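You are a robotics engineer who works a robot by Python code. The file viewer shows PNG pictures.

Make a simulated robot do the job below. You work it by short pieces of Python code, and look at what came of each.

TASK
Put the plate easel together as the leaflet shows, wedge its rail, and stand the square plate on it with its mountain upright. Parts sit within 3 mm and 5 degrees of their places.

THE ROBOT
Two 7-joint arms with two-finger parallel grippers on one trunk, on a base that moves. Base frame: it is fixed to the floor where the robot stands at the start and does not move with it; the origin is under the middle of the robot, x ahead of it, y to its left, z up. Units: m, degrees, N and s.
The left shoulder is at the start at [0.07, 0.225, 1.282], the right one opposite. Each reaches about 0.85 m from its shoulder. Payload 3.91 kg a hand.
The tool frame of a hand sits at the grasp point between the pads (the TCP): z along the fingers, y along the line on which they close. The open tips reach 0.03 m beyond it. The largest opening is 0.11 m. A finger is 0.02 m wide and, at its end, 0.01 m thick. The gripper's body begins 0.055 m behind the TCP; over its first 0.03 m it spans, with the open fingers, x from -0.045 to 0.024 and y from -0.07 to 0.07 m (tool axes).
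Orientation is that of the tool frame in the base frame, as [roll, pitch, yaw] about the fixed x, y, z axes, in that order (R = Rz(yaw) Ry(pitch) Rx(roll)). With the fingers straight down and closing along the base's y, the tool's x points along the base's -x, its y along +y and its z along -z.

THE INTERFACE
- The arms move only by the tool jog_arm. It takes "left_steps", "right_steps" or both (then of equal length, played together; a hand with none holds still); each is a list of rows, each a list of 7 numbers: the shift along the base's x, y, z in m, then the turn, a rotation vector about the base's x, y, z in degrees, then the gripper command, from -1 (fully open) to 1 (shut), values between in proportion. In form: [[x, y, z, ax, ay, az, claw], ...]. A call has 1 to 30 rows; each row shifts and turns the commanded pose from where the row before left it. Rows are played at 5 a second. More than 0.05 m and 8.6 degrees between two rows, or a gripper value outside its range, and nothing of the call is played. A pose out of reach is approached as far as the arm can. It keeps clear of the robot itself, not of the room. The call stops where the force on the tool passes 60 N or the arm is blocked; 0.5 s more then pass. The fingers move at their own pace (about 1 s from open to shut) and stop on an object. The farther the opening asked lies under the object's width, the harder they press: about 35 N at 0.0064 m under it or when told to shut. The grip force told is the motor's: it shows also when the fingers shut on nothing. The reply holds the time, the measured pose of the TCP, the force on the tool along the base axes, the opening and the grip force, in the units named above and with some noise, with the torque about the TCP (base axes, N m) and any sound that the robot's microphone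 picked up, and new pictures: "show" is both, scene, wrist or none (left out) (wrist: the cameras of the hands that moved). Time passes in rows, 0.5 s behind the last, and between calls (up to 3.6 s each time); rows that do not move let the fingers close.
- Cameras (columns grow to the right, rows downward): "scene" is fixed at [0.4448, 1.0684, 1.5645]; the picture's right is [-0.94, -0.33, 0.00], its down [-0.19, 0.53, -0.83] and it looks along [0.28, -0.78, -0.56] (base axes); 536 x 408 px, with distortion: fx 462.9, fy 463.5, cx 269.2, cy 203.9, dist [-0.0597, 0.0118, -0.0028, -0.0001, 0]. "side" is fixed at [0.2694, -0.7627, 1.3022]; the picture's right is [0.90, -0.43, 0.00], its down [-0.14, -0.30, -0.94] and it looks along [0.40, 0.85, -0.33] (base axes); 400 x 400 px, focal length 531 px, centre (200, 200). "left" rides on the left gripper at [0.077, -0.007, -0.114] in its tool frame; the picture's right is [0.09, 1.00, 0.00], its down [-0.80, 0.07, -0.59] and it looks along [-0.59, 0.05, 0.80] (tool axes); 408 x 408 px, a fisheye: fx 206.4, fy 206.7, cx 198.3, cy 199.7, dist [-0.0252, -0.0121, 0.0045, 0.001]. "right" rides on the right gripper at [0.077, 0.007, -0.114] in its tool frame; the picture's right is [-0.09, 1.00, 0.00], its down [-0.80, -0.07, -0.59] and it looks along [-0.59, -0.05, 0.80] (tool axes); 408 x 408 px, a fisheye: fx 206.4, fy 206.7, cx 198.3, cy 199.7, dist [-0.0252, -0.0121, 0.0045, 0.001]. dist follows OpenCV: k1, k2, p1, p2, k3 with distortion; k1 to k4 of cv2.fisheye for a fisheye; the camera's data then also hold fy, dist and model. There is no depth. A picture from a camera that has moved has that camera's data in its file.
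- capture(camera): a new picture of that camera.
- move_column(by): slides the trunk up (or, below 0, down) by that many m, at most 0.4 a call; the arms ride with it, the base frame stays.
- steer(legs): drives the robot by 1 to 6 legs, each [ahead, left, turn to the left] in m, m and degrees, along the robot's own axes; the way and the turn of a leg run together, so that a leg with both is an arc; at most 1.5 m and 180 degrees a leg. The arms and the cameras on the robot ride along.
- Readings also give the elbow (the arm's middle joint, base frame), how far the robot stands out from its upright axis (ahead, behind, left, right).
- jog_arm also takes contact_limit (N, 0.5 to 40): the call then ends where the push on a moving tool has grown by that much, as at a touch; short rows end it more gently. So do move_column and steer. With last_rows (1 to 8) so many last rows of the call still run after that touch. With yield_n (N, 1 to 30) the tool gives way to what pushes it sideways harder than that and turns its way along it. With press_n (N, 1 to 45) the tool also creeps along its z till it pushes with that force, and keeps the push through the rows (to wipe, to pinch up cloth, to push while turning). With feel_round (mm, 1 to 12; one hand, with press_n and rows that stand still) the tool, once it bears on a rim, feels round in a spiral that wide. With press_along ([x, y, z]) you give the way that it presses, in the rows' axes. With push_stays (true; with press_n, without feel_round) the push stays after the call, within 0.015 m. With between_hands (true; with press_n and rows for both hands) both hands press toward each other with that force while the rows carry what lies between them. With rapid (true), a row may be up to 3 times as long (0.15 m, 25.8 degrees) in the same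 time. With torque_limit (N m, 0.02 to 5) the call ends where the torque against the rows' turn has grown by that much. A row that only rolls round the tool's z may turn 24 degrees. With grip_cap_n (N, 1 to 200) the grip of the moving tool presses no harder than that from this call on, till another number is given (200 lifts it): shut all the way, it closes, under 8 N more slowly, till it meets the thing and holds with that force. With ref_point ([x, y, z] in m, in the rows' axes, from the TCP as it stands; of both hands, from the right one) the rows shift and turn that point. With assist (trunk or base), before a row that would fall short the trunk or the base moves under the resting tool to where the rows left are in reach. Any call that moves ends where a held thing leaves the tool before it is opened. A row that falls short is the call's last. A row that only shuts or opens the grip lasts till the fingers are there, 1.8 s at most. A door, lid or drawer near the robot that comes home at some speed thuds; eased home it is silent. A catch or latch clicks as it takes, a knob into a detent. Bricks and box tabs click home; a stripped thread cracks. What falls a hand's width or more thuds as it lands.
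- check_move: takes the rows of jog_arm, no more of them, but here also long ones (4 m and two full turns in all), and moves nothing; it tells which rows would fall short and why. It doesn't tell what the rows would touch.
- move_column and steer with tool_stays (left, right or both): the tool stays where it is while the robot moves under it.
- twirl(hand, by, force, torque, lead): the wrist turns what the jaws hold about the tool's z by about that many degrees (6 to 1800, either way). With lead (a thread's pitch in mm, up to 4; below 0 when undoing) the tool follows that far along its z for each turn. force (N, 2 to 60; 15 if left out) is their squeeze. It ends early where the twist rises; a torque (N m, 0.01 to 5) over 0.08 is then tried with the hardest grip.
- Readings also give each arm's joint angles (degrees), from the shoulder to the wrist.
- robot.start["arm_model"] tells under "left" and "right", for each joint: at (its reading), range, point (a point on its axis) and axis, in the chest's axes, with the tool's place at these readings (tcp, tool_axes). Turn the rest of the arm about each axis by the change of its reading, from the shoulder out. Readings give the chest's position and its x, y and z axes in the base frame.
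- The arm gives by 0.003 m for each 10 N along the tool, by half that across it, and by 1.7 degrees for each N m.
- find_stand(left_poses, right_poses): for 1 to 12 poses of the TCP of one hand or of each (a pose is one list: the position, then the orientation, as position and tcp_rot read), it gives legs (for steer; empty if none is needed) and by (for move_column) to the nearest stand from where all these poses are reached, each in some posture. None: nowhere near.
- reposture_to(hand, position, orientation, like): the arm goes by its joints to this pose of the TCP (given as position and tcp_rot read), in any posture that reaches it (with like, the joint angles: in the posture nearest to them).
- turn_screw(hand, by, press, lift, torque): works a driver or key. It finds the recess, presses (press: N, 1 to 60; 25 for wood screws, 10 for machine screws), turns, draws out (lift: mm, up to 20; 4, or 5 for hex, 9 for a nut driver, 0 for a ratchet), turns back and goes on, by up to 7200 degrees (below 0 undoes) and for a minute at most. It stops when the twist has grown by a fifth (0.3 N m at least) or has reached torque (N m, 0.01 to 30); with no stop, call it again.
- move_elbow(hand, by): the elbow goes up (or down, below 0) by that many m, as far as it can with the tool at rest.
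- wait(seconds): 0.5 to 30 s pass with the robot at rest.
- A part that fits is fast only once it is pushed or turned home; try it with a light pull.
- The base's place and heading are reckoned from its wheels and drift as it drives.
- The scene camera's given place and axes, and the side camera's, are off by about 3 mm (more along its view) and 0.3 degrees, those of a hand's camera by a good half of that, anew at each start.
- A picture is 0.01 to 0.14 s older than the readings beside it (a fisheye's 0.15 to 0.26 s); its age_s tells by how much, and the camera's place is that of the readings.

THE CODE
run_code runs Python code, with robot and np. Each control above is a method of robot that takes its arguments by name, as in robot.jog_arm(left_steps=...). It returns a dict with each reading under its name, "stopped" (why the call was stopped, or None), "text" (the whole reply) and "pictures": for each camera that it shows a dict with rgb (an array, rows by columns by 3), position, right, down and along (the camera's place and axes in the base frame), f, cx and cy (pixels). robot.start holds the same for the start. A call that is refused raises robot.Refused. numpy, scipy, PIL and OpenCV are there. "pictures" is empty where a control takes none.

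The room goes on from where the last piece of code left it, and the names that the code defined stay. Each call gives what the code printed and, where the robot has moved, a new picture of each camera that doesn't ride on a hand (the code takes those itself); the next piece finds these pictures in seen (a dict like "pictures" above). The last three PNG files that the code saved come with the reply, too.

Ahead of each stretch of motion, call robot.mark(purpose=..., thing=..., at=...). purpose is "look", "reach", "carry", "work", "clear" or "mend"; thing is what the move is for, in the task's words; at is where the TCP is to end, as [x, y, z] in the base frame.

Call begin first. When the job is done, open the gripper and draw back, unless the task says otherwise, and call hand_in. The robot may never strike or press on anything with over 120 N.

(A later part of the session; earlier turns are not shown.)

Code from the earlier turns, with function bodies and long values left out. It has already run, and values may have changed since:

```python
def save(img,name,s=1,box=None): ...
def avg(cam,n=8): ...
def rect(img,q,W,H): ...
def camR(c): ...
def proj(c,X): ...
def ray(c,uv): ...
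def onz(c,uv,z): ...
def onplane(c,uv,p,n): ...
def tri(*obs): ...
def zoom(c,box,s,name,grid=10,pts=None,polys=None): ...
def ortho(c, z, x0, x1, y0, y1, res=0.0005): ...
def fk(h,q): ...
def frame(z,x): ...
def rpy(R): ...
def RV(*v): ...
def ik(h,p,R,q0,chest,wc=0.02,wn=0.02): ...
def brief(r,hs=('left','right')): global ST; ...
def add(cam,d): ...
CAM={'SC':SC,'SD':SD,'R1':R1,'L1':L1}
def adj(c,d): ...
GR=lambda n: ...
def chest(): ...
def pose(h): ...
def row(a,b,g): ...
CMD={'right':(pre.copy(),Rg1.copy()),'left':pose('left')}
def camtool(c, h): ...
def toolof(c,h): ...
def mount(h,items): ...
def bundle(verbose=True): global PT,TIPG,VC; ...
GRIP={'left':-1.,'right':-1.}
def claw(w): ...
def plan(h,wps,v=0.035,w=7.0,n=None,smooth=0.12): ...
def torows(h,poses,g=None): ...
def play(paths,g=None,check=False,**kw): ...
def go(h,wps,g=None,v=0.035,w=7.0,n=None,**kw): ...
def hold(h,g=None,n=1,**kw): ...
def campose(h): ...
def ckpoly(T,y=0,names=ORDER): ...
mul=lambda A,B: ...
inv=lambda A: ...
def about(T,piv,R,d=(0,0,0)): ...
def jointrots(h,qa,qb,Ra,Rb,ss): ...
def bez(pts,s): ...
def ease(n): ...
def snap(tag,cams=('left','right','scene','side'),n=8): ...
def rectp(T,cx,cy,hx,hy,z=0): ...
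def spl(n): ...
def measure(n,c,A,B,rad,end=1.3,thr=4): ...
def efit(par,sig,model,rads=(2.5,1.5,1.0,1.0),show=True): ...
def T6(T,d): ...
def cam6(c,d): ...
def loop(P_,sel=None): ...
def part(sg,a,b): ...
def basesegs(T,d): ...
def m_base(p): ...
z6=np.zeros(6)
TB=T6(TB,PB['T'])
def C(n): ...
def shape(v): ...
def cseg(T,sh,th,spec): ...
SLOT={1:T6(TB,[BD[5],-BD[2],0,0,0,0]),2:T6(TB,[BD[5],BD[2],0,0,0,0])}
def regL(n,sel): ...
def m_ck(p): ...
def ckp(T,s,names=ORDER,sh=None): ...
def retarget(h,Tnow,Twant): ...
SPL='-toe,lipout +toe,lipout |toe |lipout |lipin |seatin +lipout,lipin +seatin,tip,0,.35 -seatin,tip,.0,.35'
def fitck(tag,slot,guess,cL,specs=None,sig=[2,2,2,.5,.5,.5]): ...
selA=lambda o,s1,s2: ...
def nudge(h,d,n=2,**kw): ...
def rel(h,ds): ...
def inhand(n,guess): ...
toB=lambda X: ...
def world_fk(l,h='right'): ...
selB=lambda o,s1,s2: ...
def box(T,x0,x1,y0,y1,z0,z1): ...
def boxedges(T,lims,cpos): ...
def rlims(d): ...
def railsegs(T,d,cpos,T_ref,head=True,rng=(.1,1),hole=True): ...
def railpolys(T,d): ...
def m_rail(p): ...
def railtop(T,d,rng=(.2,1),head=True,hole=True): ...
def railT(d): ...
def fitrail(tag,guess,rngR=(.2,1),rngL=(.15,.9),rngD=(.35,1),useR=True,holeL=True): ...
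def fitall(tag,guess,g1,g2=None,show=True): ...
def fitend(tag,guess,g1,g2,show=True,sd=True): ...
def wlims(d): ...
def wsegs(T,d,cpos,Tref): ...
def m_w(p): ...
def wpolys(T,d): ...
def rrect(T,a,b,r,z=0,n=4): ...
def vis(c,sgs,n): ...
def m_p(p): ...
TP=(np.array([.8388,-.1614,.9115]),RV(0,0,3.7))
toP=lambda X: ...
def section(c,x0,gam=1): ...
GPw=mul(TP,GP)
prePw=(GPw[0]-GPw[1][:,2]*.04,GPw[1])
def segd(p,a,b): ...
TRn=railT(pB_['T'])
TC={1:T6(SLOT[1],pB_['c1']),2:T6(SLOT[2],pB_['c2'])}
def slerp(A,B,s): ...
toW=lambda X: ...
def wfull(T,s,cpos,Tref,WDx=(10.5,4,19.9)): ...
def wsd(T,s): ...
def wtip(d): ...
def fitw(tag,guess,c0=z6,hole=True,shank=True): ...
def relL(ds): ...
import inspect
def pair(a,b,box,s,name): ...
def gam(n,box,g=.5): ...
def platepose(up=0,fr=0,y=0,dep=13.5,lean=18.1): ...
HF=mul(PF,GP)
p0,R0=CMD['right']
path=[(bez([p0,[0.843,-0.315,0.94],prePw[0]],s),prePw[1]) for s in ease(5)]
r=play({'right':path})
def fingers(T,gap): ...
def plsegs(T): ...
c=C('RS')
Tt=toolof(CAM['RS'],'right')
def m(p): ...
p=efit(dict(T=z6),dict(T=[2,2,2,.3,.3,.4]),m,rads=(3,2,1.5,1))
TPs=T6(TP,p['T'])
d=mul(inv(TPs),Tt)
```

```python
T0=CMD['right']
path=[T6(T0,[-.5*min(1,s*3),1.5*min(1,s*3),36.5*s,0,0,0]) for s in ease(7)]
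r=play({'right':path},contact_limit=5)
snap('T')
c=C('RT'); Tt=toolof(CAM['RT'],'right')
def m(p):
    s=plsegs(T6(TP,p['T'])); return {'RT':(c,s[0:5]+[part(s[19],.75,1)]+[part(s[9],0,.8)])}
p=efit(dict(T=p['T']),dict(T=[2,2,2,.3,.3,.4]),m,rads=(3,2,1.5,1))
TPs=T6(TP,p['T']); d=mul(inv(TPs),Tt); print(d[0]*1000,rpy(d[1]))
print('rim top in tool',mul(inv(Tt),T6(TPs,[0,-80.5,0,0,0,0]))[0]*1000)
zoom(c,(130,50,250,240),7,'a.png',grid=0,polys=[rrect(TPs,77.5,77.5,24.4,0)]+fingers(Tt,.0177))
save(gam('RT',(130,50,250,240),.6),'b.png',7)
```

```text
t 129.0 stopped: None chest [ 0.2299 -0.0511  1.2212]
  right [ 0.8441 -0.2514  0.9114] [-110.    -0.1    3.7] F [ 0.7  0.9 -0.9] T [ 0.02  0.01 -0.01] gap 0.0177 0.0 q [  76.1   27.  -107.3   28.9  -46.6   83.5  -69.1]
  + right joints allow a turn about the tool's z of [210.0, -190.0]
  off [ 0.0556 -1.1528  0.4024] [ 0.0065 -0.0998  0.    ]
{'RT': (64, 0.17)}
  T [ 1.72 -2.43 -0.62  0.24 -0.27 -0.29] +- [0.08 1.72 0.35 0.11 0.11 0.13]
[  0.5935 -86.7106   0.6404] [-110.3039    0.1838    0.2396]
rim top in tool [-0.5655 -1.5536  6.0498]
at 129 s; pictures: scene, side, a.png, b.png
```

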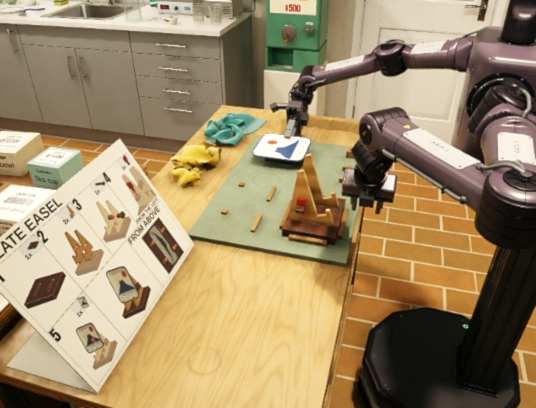

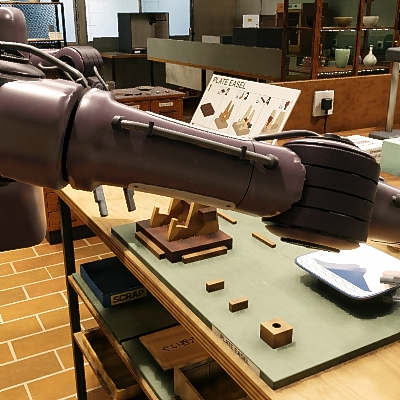

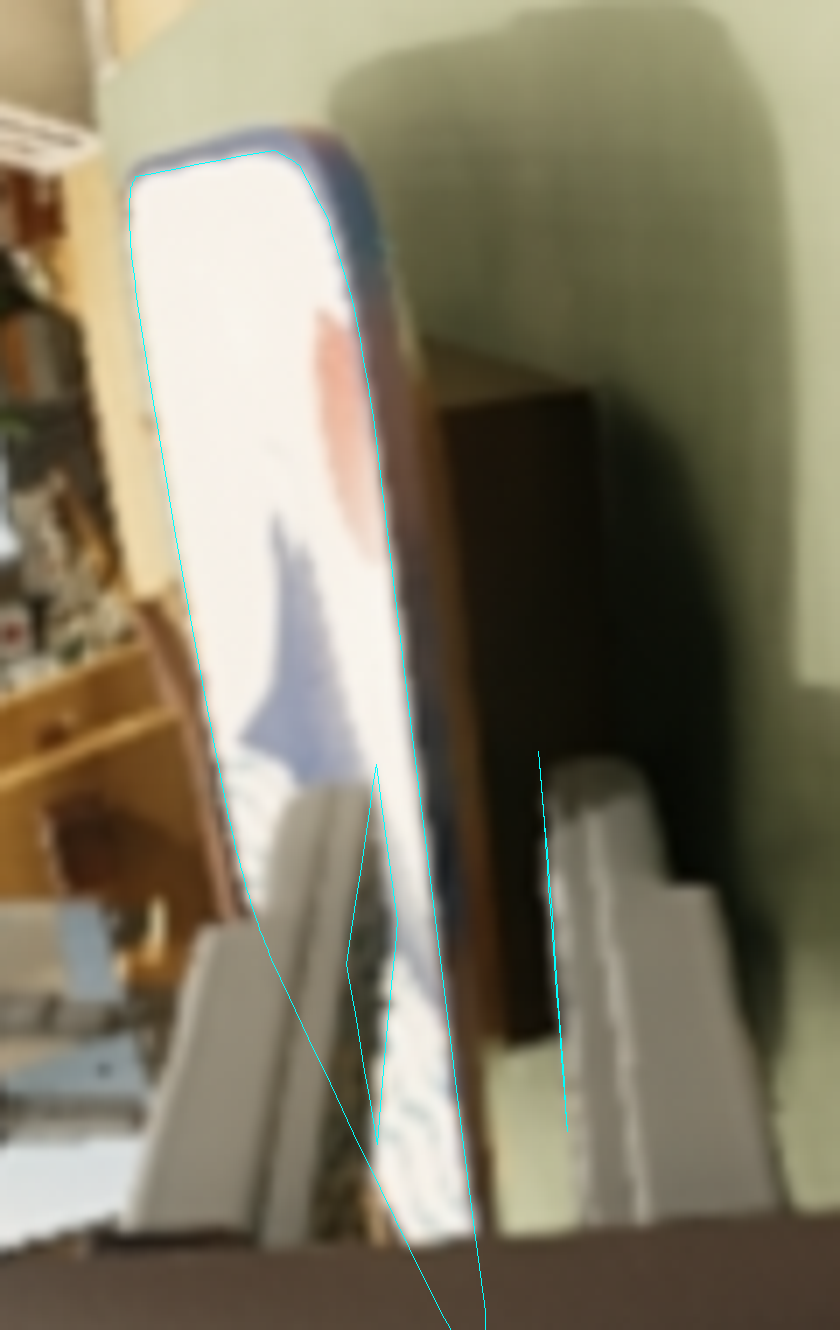

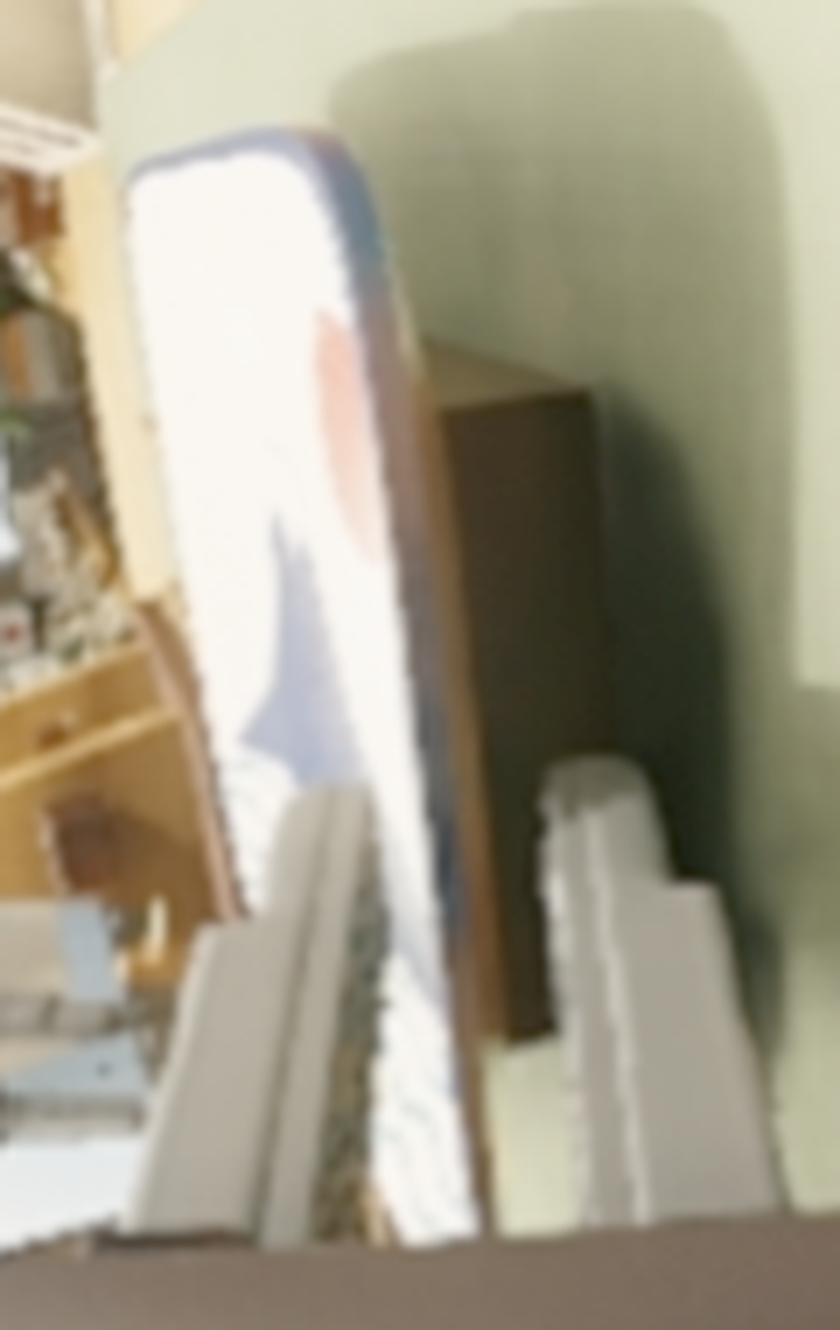

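```python
T1=T6(CMD['right'],[0,0,2,0,0,0])
r=play({'right':[T1]*5},{'right':[GRIP['right'],1,1,1,1]})
snap('U')
def inhand(tag,PIN0,show=True,sig=(2,2,2,1.5,1,2)):
    c=C('R'+tag); Tt=toolof(CAM['R'+tag],'right'); P0=mul(Tt,PIN0)
    def m(p):
        s=plsegs(T6(P0,p['T'])); return {'R'+tag:(c,s[0:5]+[part(s[19],.75,1)]+[part(s[9],0,.8)])}
    p=efit(dict(T=z6),dict(T=list(sig)),m,rads=(4,3,2,1.5,1))
    P1=T6(P0,p['T']); d=mul(inv(P1),Tt); print('tool in plate',d[0]*1000,rpy(d[1]))
    if show: zoom(c,(130,50,250,240),7,'a.png',grid=0,polys=[rrect(P1,77.5,77.5,24.4,0)])
    return mul(inv(Tt),P1)
PIN=inhand('U',mul(inv(T6(Tt,[0,0,2,0,0,0])),TPs))
pair('SCT','SCU',(245,100,320,175),8,'b.png'); pair('SDT','SDU',(290,235,400,315),6,'c.png')
```

```text
t 130.5 stopped: None chest [ 0.2295 -0.051   1.2212]
  right [ 0.8452 -0.2491  0.9114] [-110.     0.     3.7] F [1.2 1.6 2.8] T [-0.04  0.01 -0.01] gap 0.0042 34.5 q [  76.    26.8 -107.1   28.8  -46.6   83.3  -68.9]
  + left_mean force [0.29, 0.01, 0.17]
  + right_mean force [0.45, 0.19, 2.43]
  + right joints allow a turn about the tool's z of [210.0, -190.0]
  off [ 1.2768 -0.7283  1.0864] [0. 0. 0.]
{'RU': (67, 0.2)}
  T [-0.27 -3.07  1.61  1.81 -0.21 -0.4 ] +- [0.08 1.8  0.38 0.14 0.13 0.13]
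tool in plate [  1.419  -81.7646   0.9088] [-112.1108    0.4099    0.6275]
at 131 s; pictures: scene, side, a.png, b.png, c.png
```

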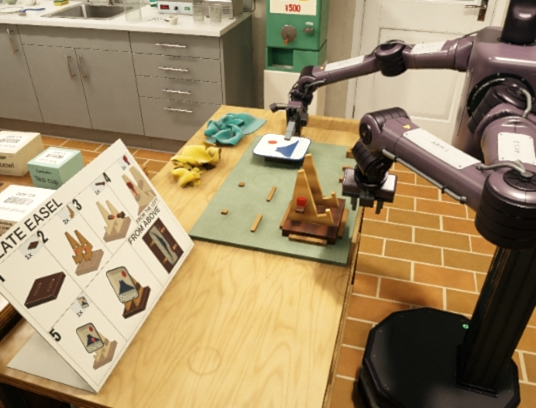

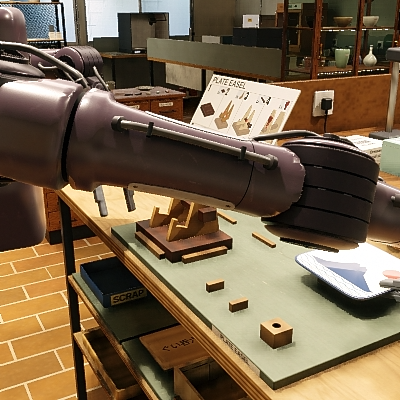

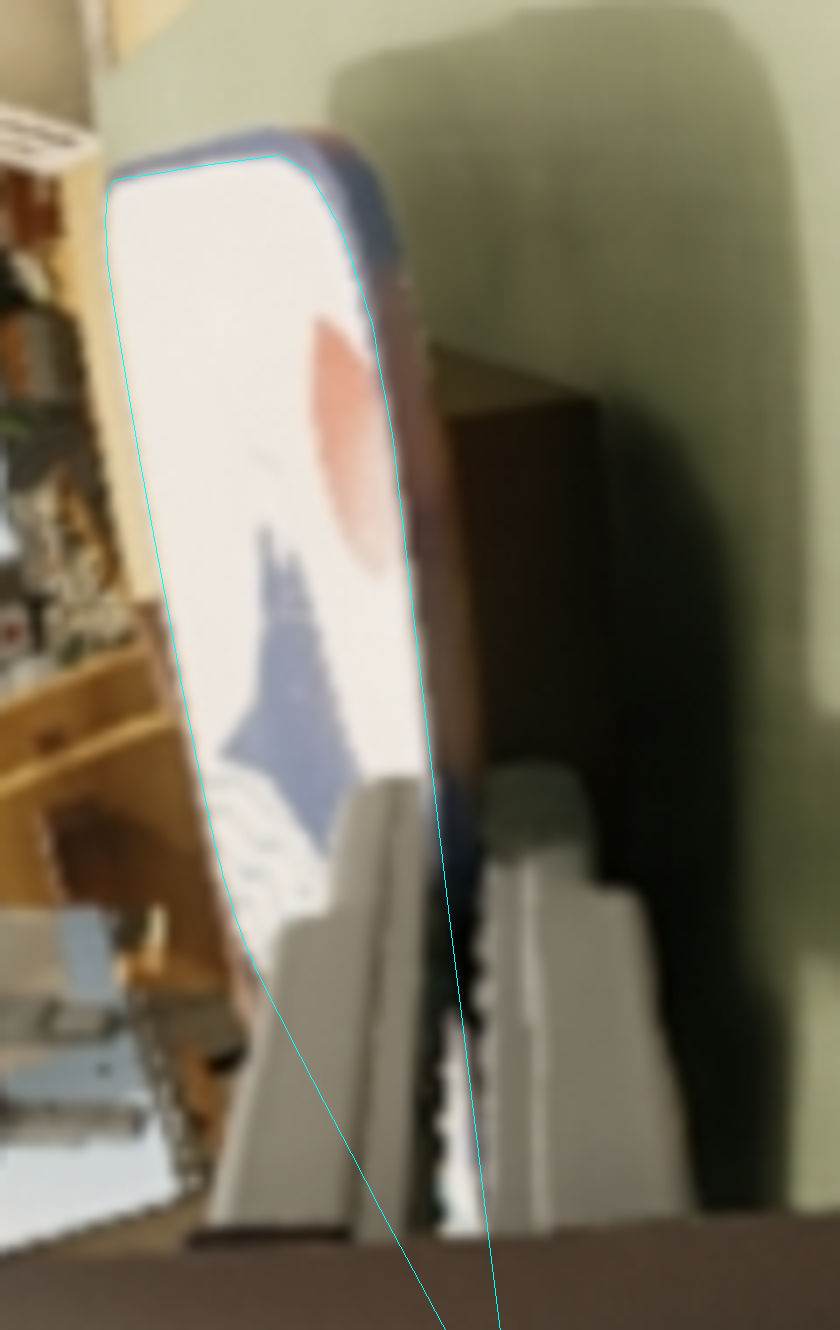

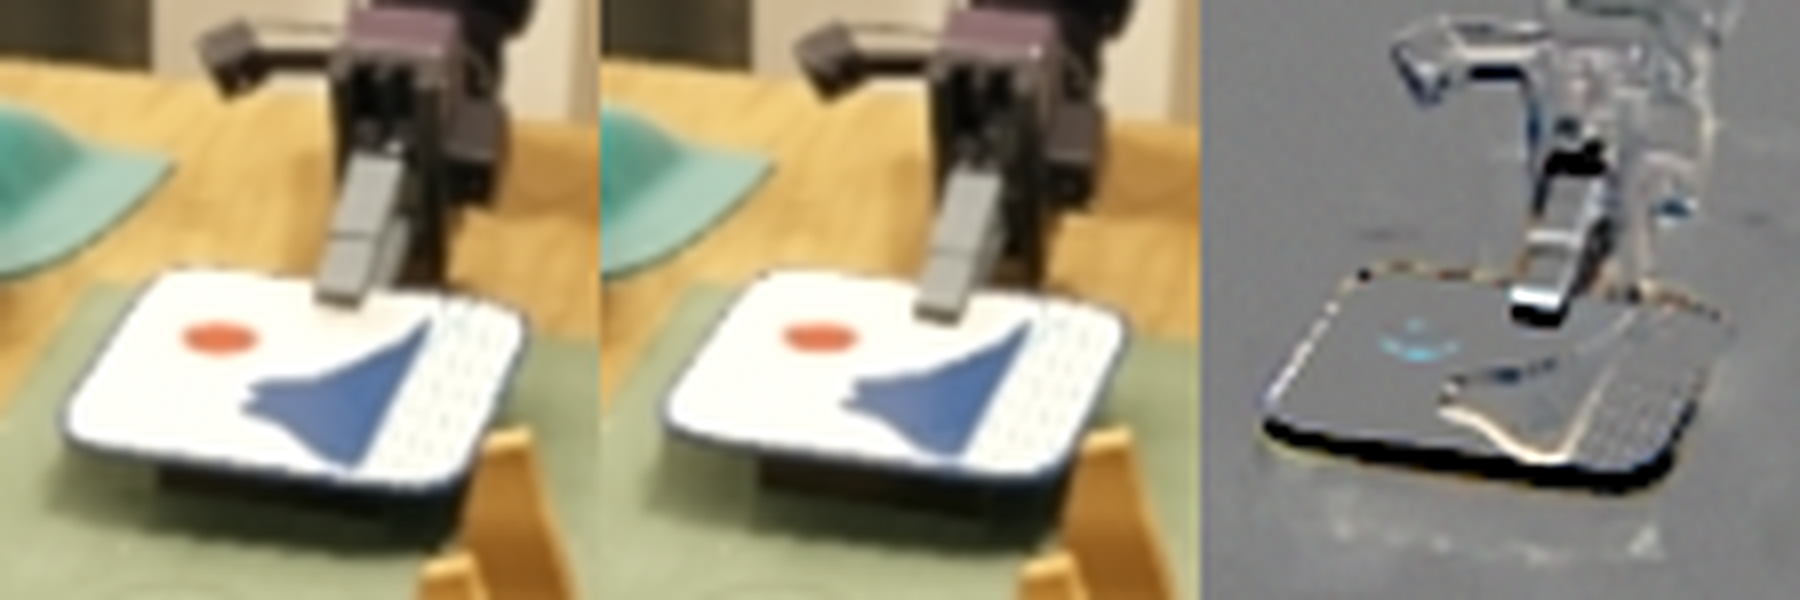

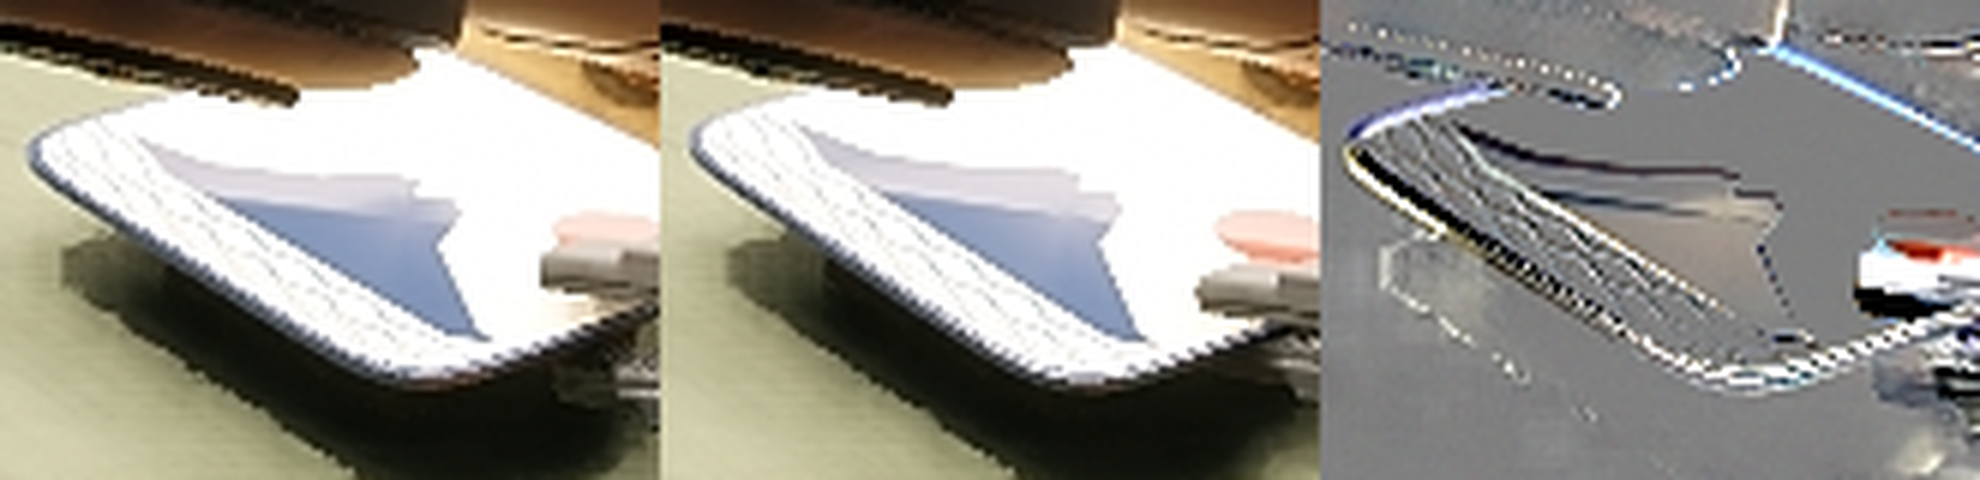

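```python
robot.mark(purpose='carry',thing='square plate',at=HF[0].round(4).tolist())
p0,R0=CMD['right']
path=[(p0+np.array([-.006*s*s,.004*s*s,.03*s]),R0) for s in ease(4)]; path+=[path[-1]]*3
r=play({'right':path})
snap('V')
PIN=inhand('V',PIN)
pair('SCU','SCV',(245,90,320,175),8,'b.png'); pair('SDU','SDV',(290,215,400,315),6,'c.png')
```

```text
t 132.0 stopped: None chest [ 0.2302 -0.0514  1.2212]
  right [ 0.8403 -0.2447  0.9392] [-109.8   -0.1    3.8] F [-0.5 -0.6 -3.2] T [-0.19  0.02  0.  ] gap 0.0042 34.7 q [  78.8   31.8 -102.4   37.6  -53.1   77.9  -71.4]
  + left_mean force [0.34, -0.32, -0.01]
  + right_mean force [-0.08, 0.09, -2.91]
  + right joints allow a turn about the tool's z of [210.0, -210.0]
  off [ 2.3768 -0.3283 -1.1136] [ 0.2061 -0.0867  0.1002]
{'RV': (67, 0.19)}
  T [-0.04 -2.09  0.6   0.04 -0.06  0.18] +- [0.08 1.76 0.42 0.14 0.12 0.12]
tool in plate [  1.2117 -79.6824   0.3695] [-112.1537    0.4735    0.4462]
at 132 s; pictures: scene, side, a.png, b.png, c.png
```

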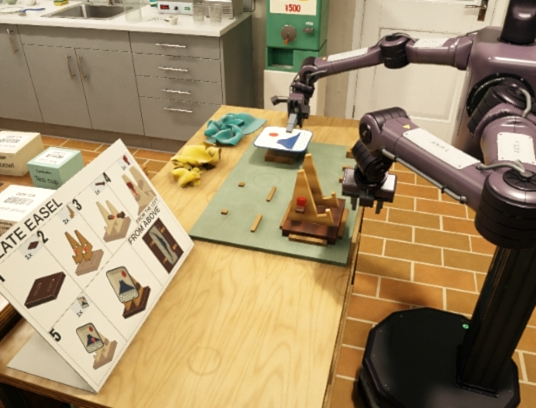

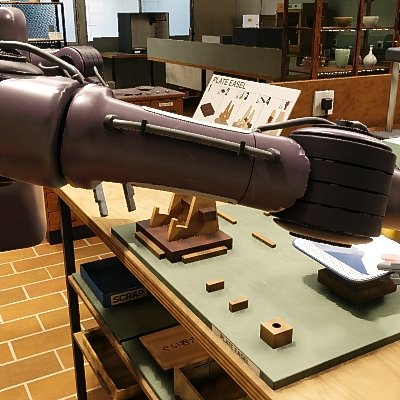

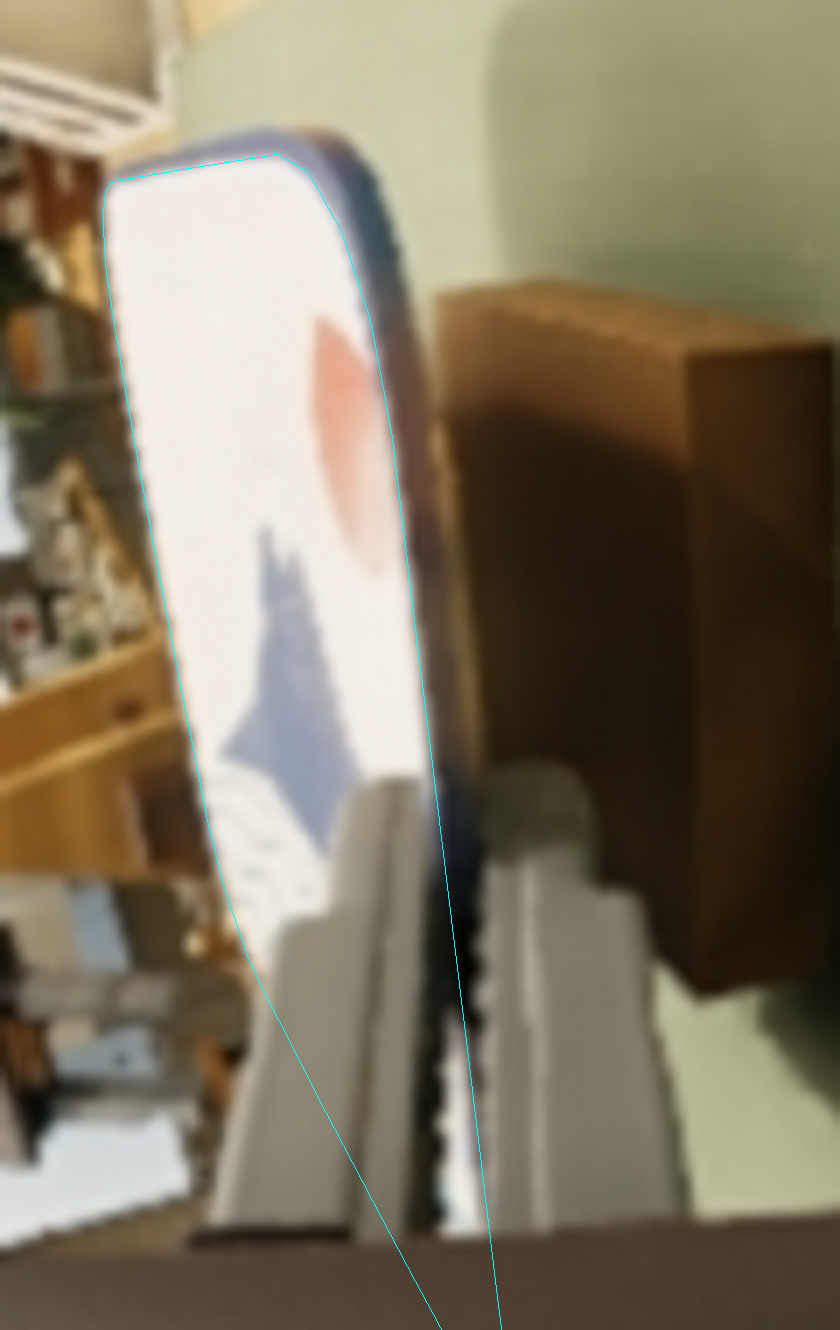

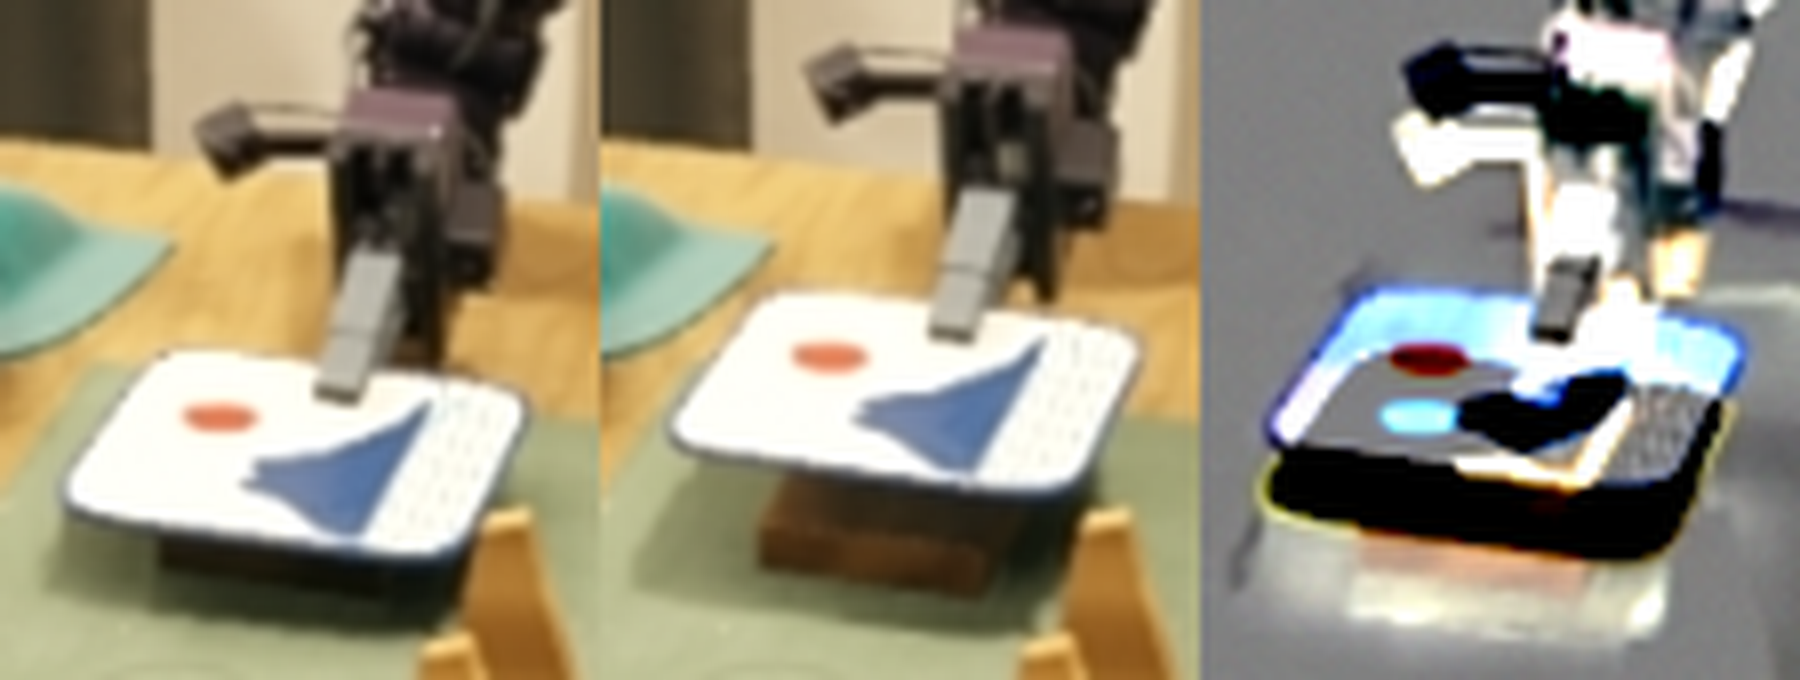

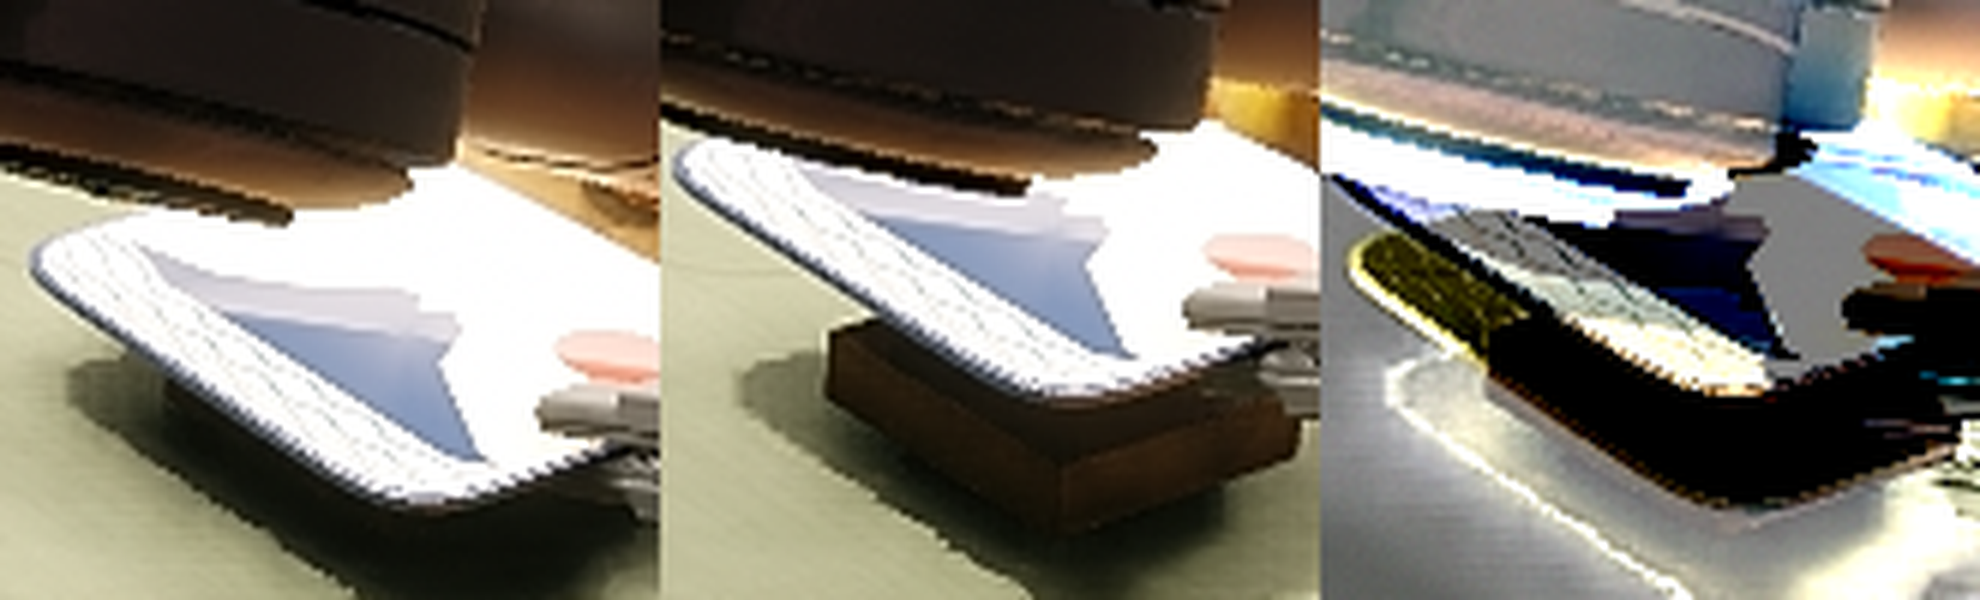

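```python
PIN=inhand('V',mul(PIN,(np.array([0,.004,-.001]),np.eye(3))),show=False,sig=(2,.3,2,1.5,1,2))
def bl(p):
    T=T6(TP,[p['xy'][0],p['xy'][1],0,0,0,p['yaw'][0]]); a=p['a'][0]/1000
    return rectp(T,0,0,a,a,p['z'][0]/1000),rectp(T,0,0,a,a,p['z'][1]/1000)
def m(p):
    t,b=bl(p); ts,bs=loop(t),loop(b)
    return {'RV':(cam6(C('RV'),p['R']),[ts[0],ts[1],bs[1],part(bs[0],.5,1),(t[1],b[1])]),
            'SDV':(C('SDV'),[part(ts[3],.1,1),part(ts[0],0,.8),(t[3],b[3]),(t[0],b[0]),part(bs[3],0,.3)]),
            'SCV':(C('SCV'),[bs[2],ts[2],(t[2],b[2]),(t[3],b[3])])}
pb=efit(dict(xy=[0,0],yaw=0,a=45,z=[-16,-35.8],R=z6),dict(xy=3,yaw=1,a=2,z=[3,1],R=[2,2,2,.3,.3,.3]),m,rads=(4,3,2,1.5,1))
zoom(cam6(C('RV'),pb['R']),(150,60,290,220),6,'a.png',grid=0,polys=list(bl(pb)))
print(TC[1],TC[2],SLOT); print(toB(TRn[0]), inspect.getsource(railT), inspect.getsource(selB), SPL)
zoom(C('LV'),(0,60,180,235),6,'b.png',grid=0,polys=[ckp(TC[1],1),ckp(TC[2],-1),rectp(TB,0,0,.065,.085)])
```

```text
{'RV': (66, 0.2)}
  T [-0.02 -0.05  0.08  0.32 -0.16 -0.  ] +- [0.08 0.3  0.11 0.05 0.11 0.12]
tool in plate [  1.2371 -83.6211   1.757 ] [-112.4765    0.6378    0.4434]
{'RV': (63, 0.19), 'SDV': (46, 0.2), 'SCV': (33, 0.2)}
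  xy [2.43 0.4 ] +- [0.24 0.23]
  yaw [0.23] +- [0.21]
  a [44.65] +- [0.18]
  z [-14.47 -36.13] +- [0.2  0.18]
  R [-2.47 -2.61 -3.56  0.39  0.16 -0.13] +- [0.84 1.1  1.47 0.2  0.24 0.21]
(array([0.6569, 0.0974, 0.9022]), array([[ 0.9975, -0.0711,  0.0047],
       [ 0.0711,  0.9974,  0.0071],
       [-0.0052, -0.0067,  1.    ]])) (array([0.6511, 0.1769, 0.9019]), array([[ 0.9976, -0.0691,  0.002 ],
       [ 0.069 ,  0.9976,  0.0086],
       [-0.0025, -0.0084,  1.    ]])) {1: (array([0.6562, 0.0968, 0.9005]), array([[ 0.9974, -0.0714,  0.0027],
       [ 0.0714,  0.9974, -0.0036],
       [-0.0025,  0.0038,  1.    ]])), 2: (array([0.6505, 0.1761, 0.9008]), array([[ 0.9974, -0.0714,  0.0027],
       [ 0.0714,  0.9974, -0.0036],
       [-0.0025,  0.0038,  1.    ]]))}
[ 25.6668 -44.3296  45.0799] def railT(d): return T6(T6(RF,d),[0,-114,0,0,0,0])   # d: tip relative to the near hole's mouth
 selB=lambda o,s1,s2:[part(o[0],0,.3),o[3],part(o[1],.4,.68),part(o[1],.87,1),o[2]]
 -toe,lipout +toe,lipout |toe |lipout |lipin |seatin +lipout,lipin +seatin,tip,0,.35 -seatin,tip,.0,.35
at 132 s; pictures: a.png, b.png
```

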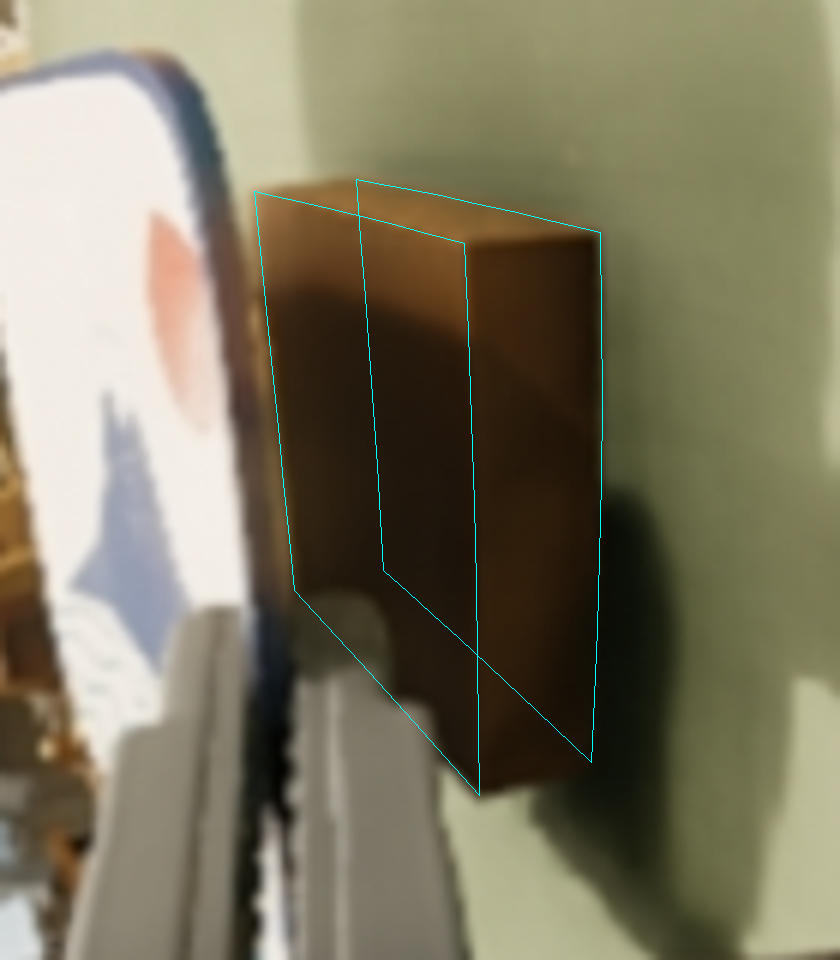

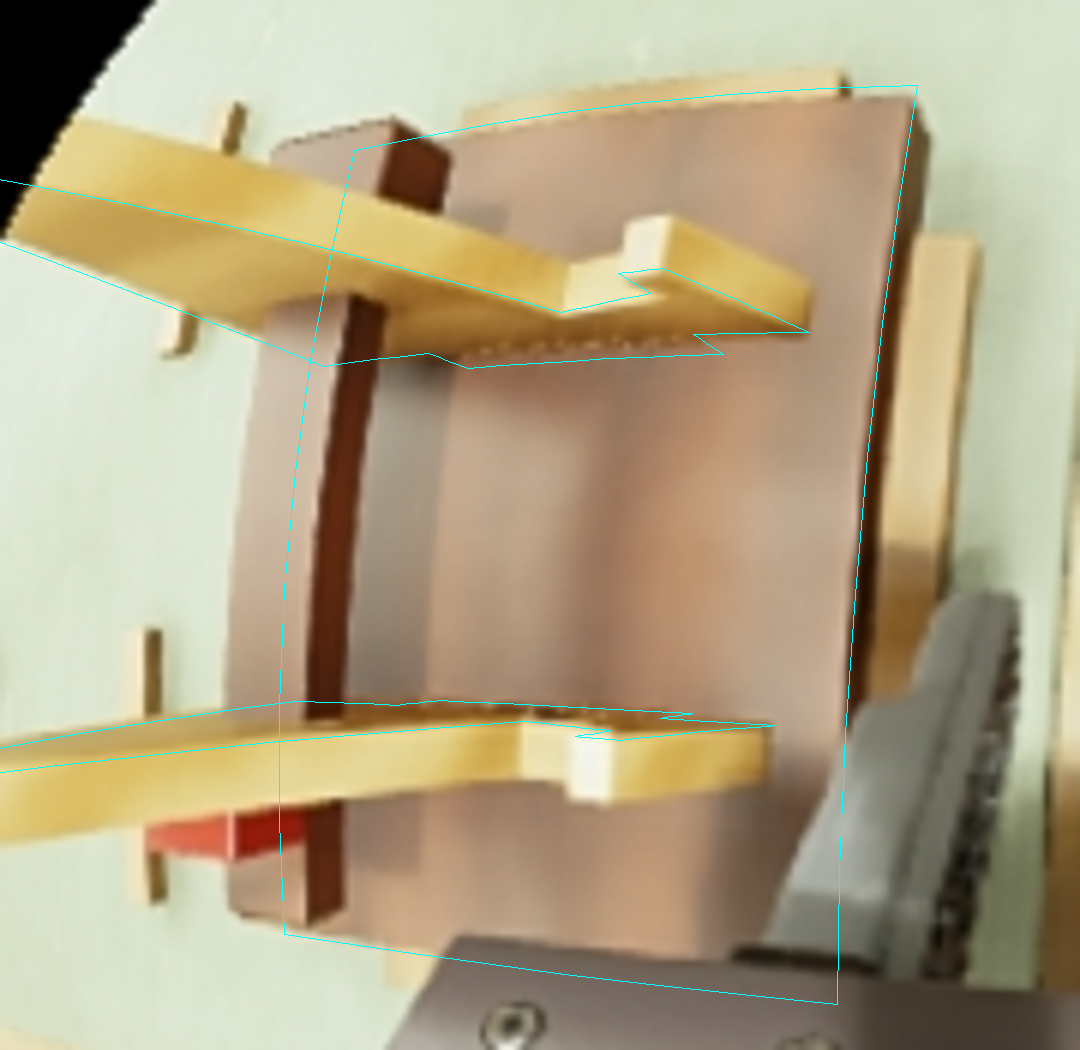

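```python
Pnow=mul(CMD['right'],PIN)
E1=platepose(up=18,fr=14,y=-170,dep=14); print(E1[0],Pnow[0])
ctrl=[Pnow[0],Pnow[0]+[-.025,.01,.05],E1[0]+[.02,-.07,-.004],E1[0]]
pp=[(bez(ctrl,s),slerp(Pnow[1],E1[1],s)) for s in ease(15)]
path=[mul(P,inv(PIN)) for P in pp]
for P,H in zip(pp,path):
    o=rrect(P,80.5,80.5,27,-4); body=np.array([H[0]+H[1]@np.array([x,y,z]) for x in (-.045,.024) for y in (-.055,.055) for z in (-.055,-.12)])
    print(P[0],'low',o[:,2].min().round(3),'ymax',o[:,1].max().round(3),'body low',body[:,2].min().round(3))
play({'right':path},check=True)
```

```text
[ 0.6579 -0.0341  1.024 ] [ 0.832  -0.161   0.9422]
[ 0.8291 -0.1598  0.9471] low 0.936 ymax -0.076 body low 0.911
[ 0.8221 -0.1571  0.9559] low 0.939 ymax -0.074 body low 0.917
[ 0.8114 -0.1528  0.9656] low 0.942 ymax -0.069 body low 0.923
[ 0.7984 -0.1474  0.9746] low 0.944 ymax -0.064 body low 0.929
[ 0.7838 -0.1408  0.9829] low 0.946 ymax -0.058 body low 0.935
[ 0.7679 -0.1333  0.9904] low 0.947 ymax -0.05 body low 0.941
[ 0.7514 -0.1247  0.9972] low 0.948 ymax -0.042 body low 0.946
[ 0.7347 -0.1151  1.0033] low 0.948 ymax -0.032 body low 0.951
[ 0.7183 -0.1046  1.0086] low 0.949 ymax -0.022 body low 0.955
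[ 0.7028 -0.0931  1.0131] low 0.949 ymax -0.011 body low 0.959
[ 0.6887 -0.0808  1.0169] low 0.948 ymax 0.001 body low 0.963
[ 0.6763 -0.0676  1.0199] low 0.948 ymax 0.014 body low 0.967
[ 0.6664 -0.0535  1.0222] low 0.947 ymax 0.028 body low 0.97
[ 0.6602 -0.041   1.0235] low 0.946 ymax 0.041 body low 0.972
[ 0.6579 -0.0341  1.024 ] low 0.946 ymax 0.047 body low 0.973
every row is in reach
at 132 s; pictures: scene, side
```

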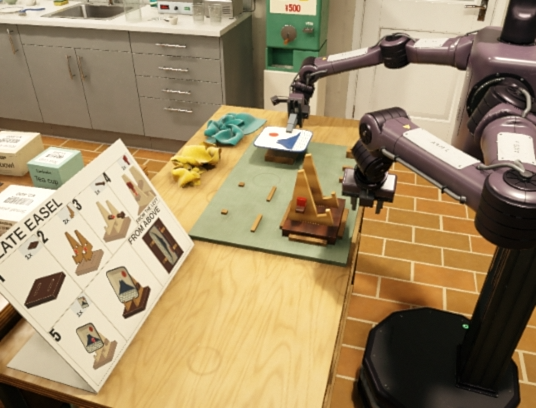

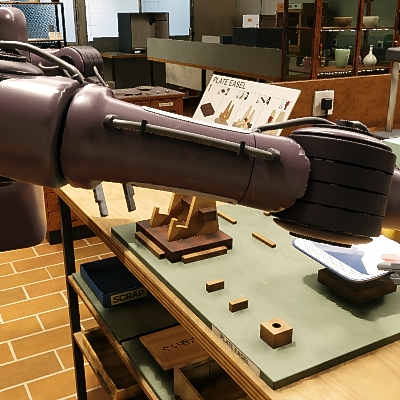

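```python
r=play({'right':path})
snap('W')
PINw=inhand('W',PIN,sig=(3,.3,2,1.5,1,3))
save(CAM['RW']['rgb'],'b.png',2); save(CAM['LW']['rgb'],'c.png',2)
```

```text
t 136.2 stopped: None chest [ 0.2287 -0.0508  1.221 ]
  right [ 0.664  -0.1182  1.026 ] [-113.3  -70.9    5. ] F [-0.3 -0.3 -3. ] T [-0.23  0.    0.01] gap 0.0042 34.6 q [  39.2   71.5  -64.5  122.6   -7.3   22.2 -103. ]
  + right joints allow a turn about the tool's z of [290.0, -70.0]
  off [ 1.4421 -0.6072  0.5797] [-0.0799  0.2128 -0.0097]
{'RW': (63, 0.2)}
  T [ 2.9  -0.06 -0.72 -0.06 -1.27  0.27] +- [0.07 0.3  0.12 0.06 0.12 0.13]
tool in plate [ -1.9989 -83.5543   2.4338] [-112.4134    1.9113    0.1742]
at 136 s; pictures: scene, side, a.png, b.png, c.png
```

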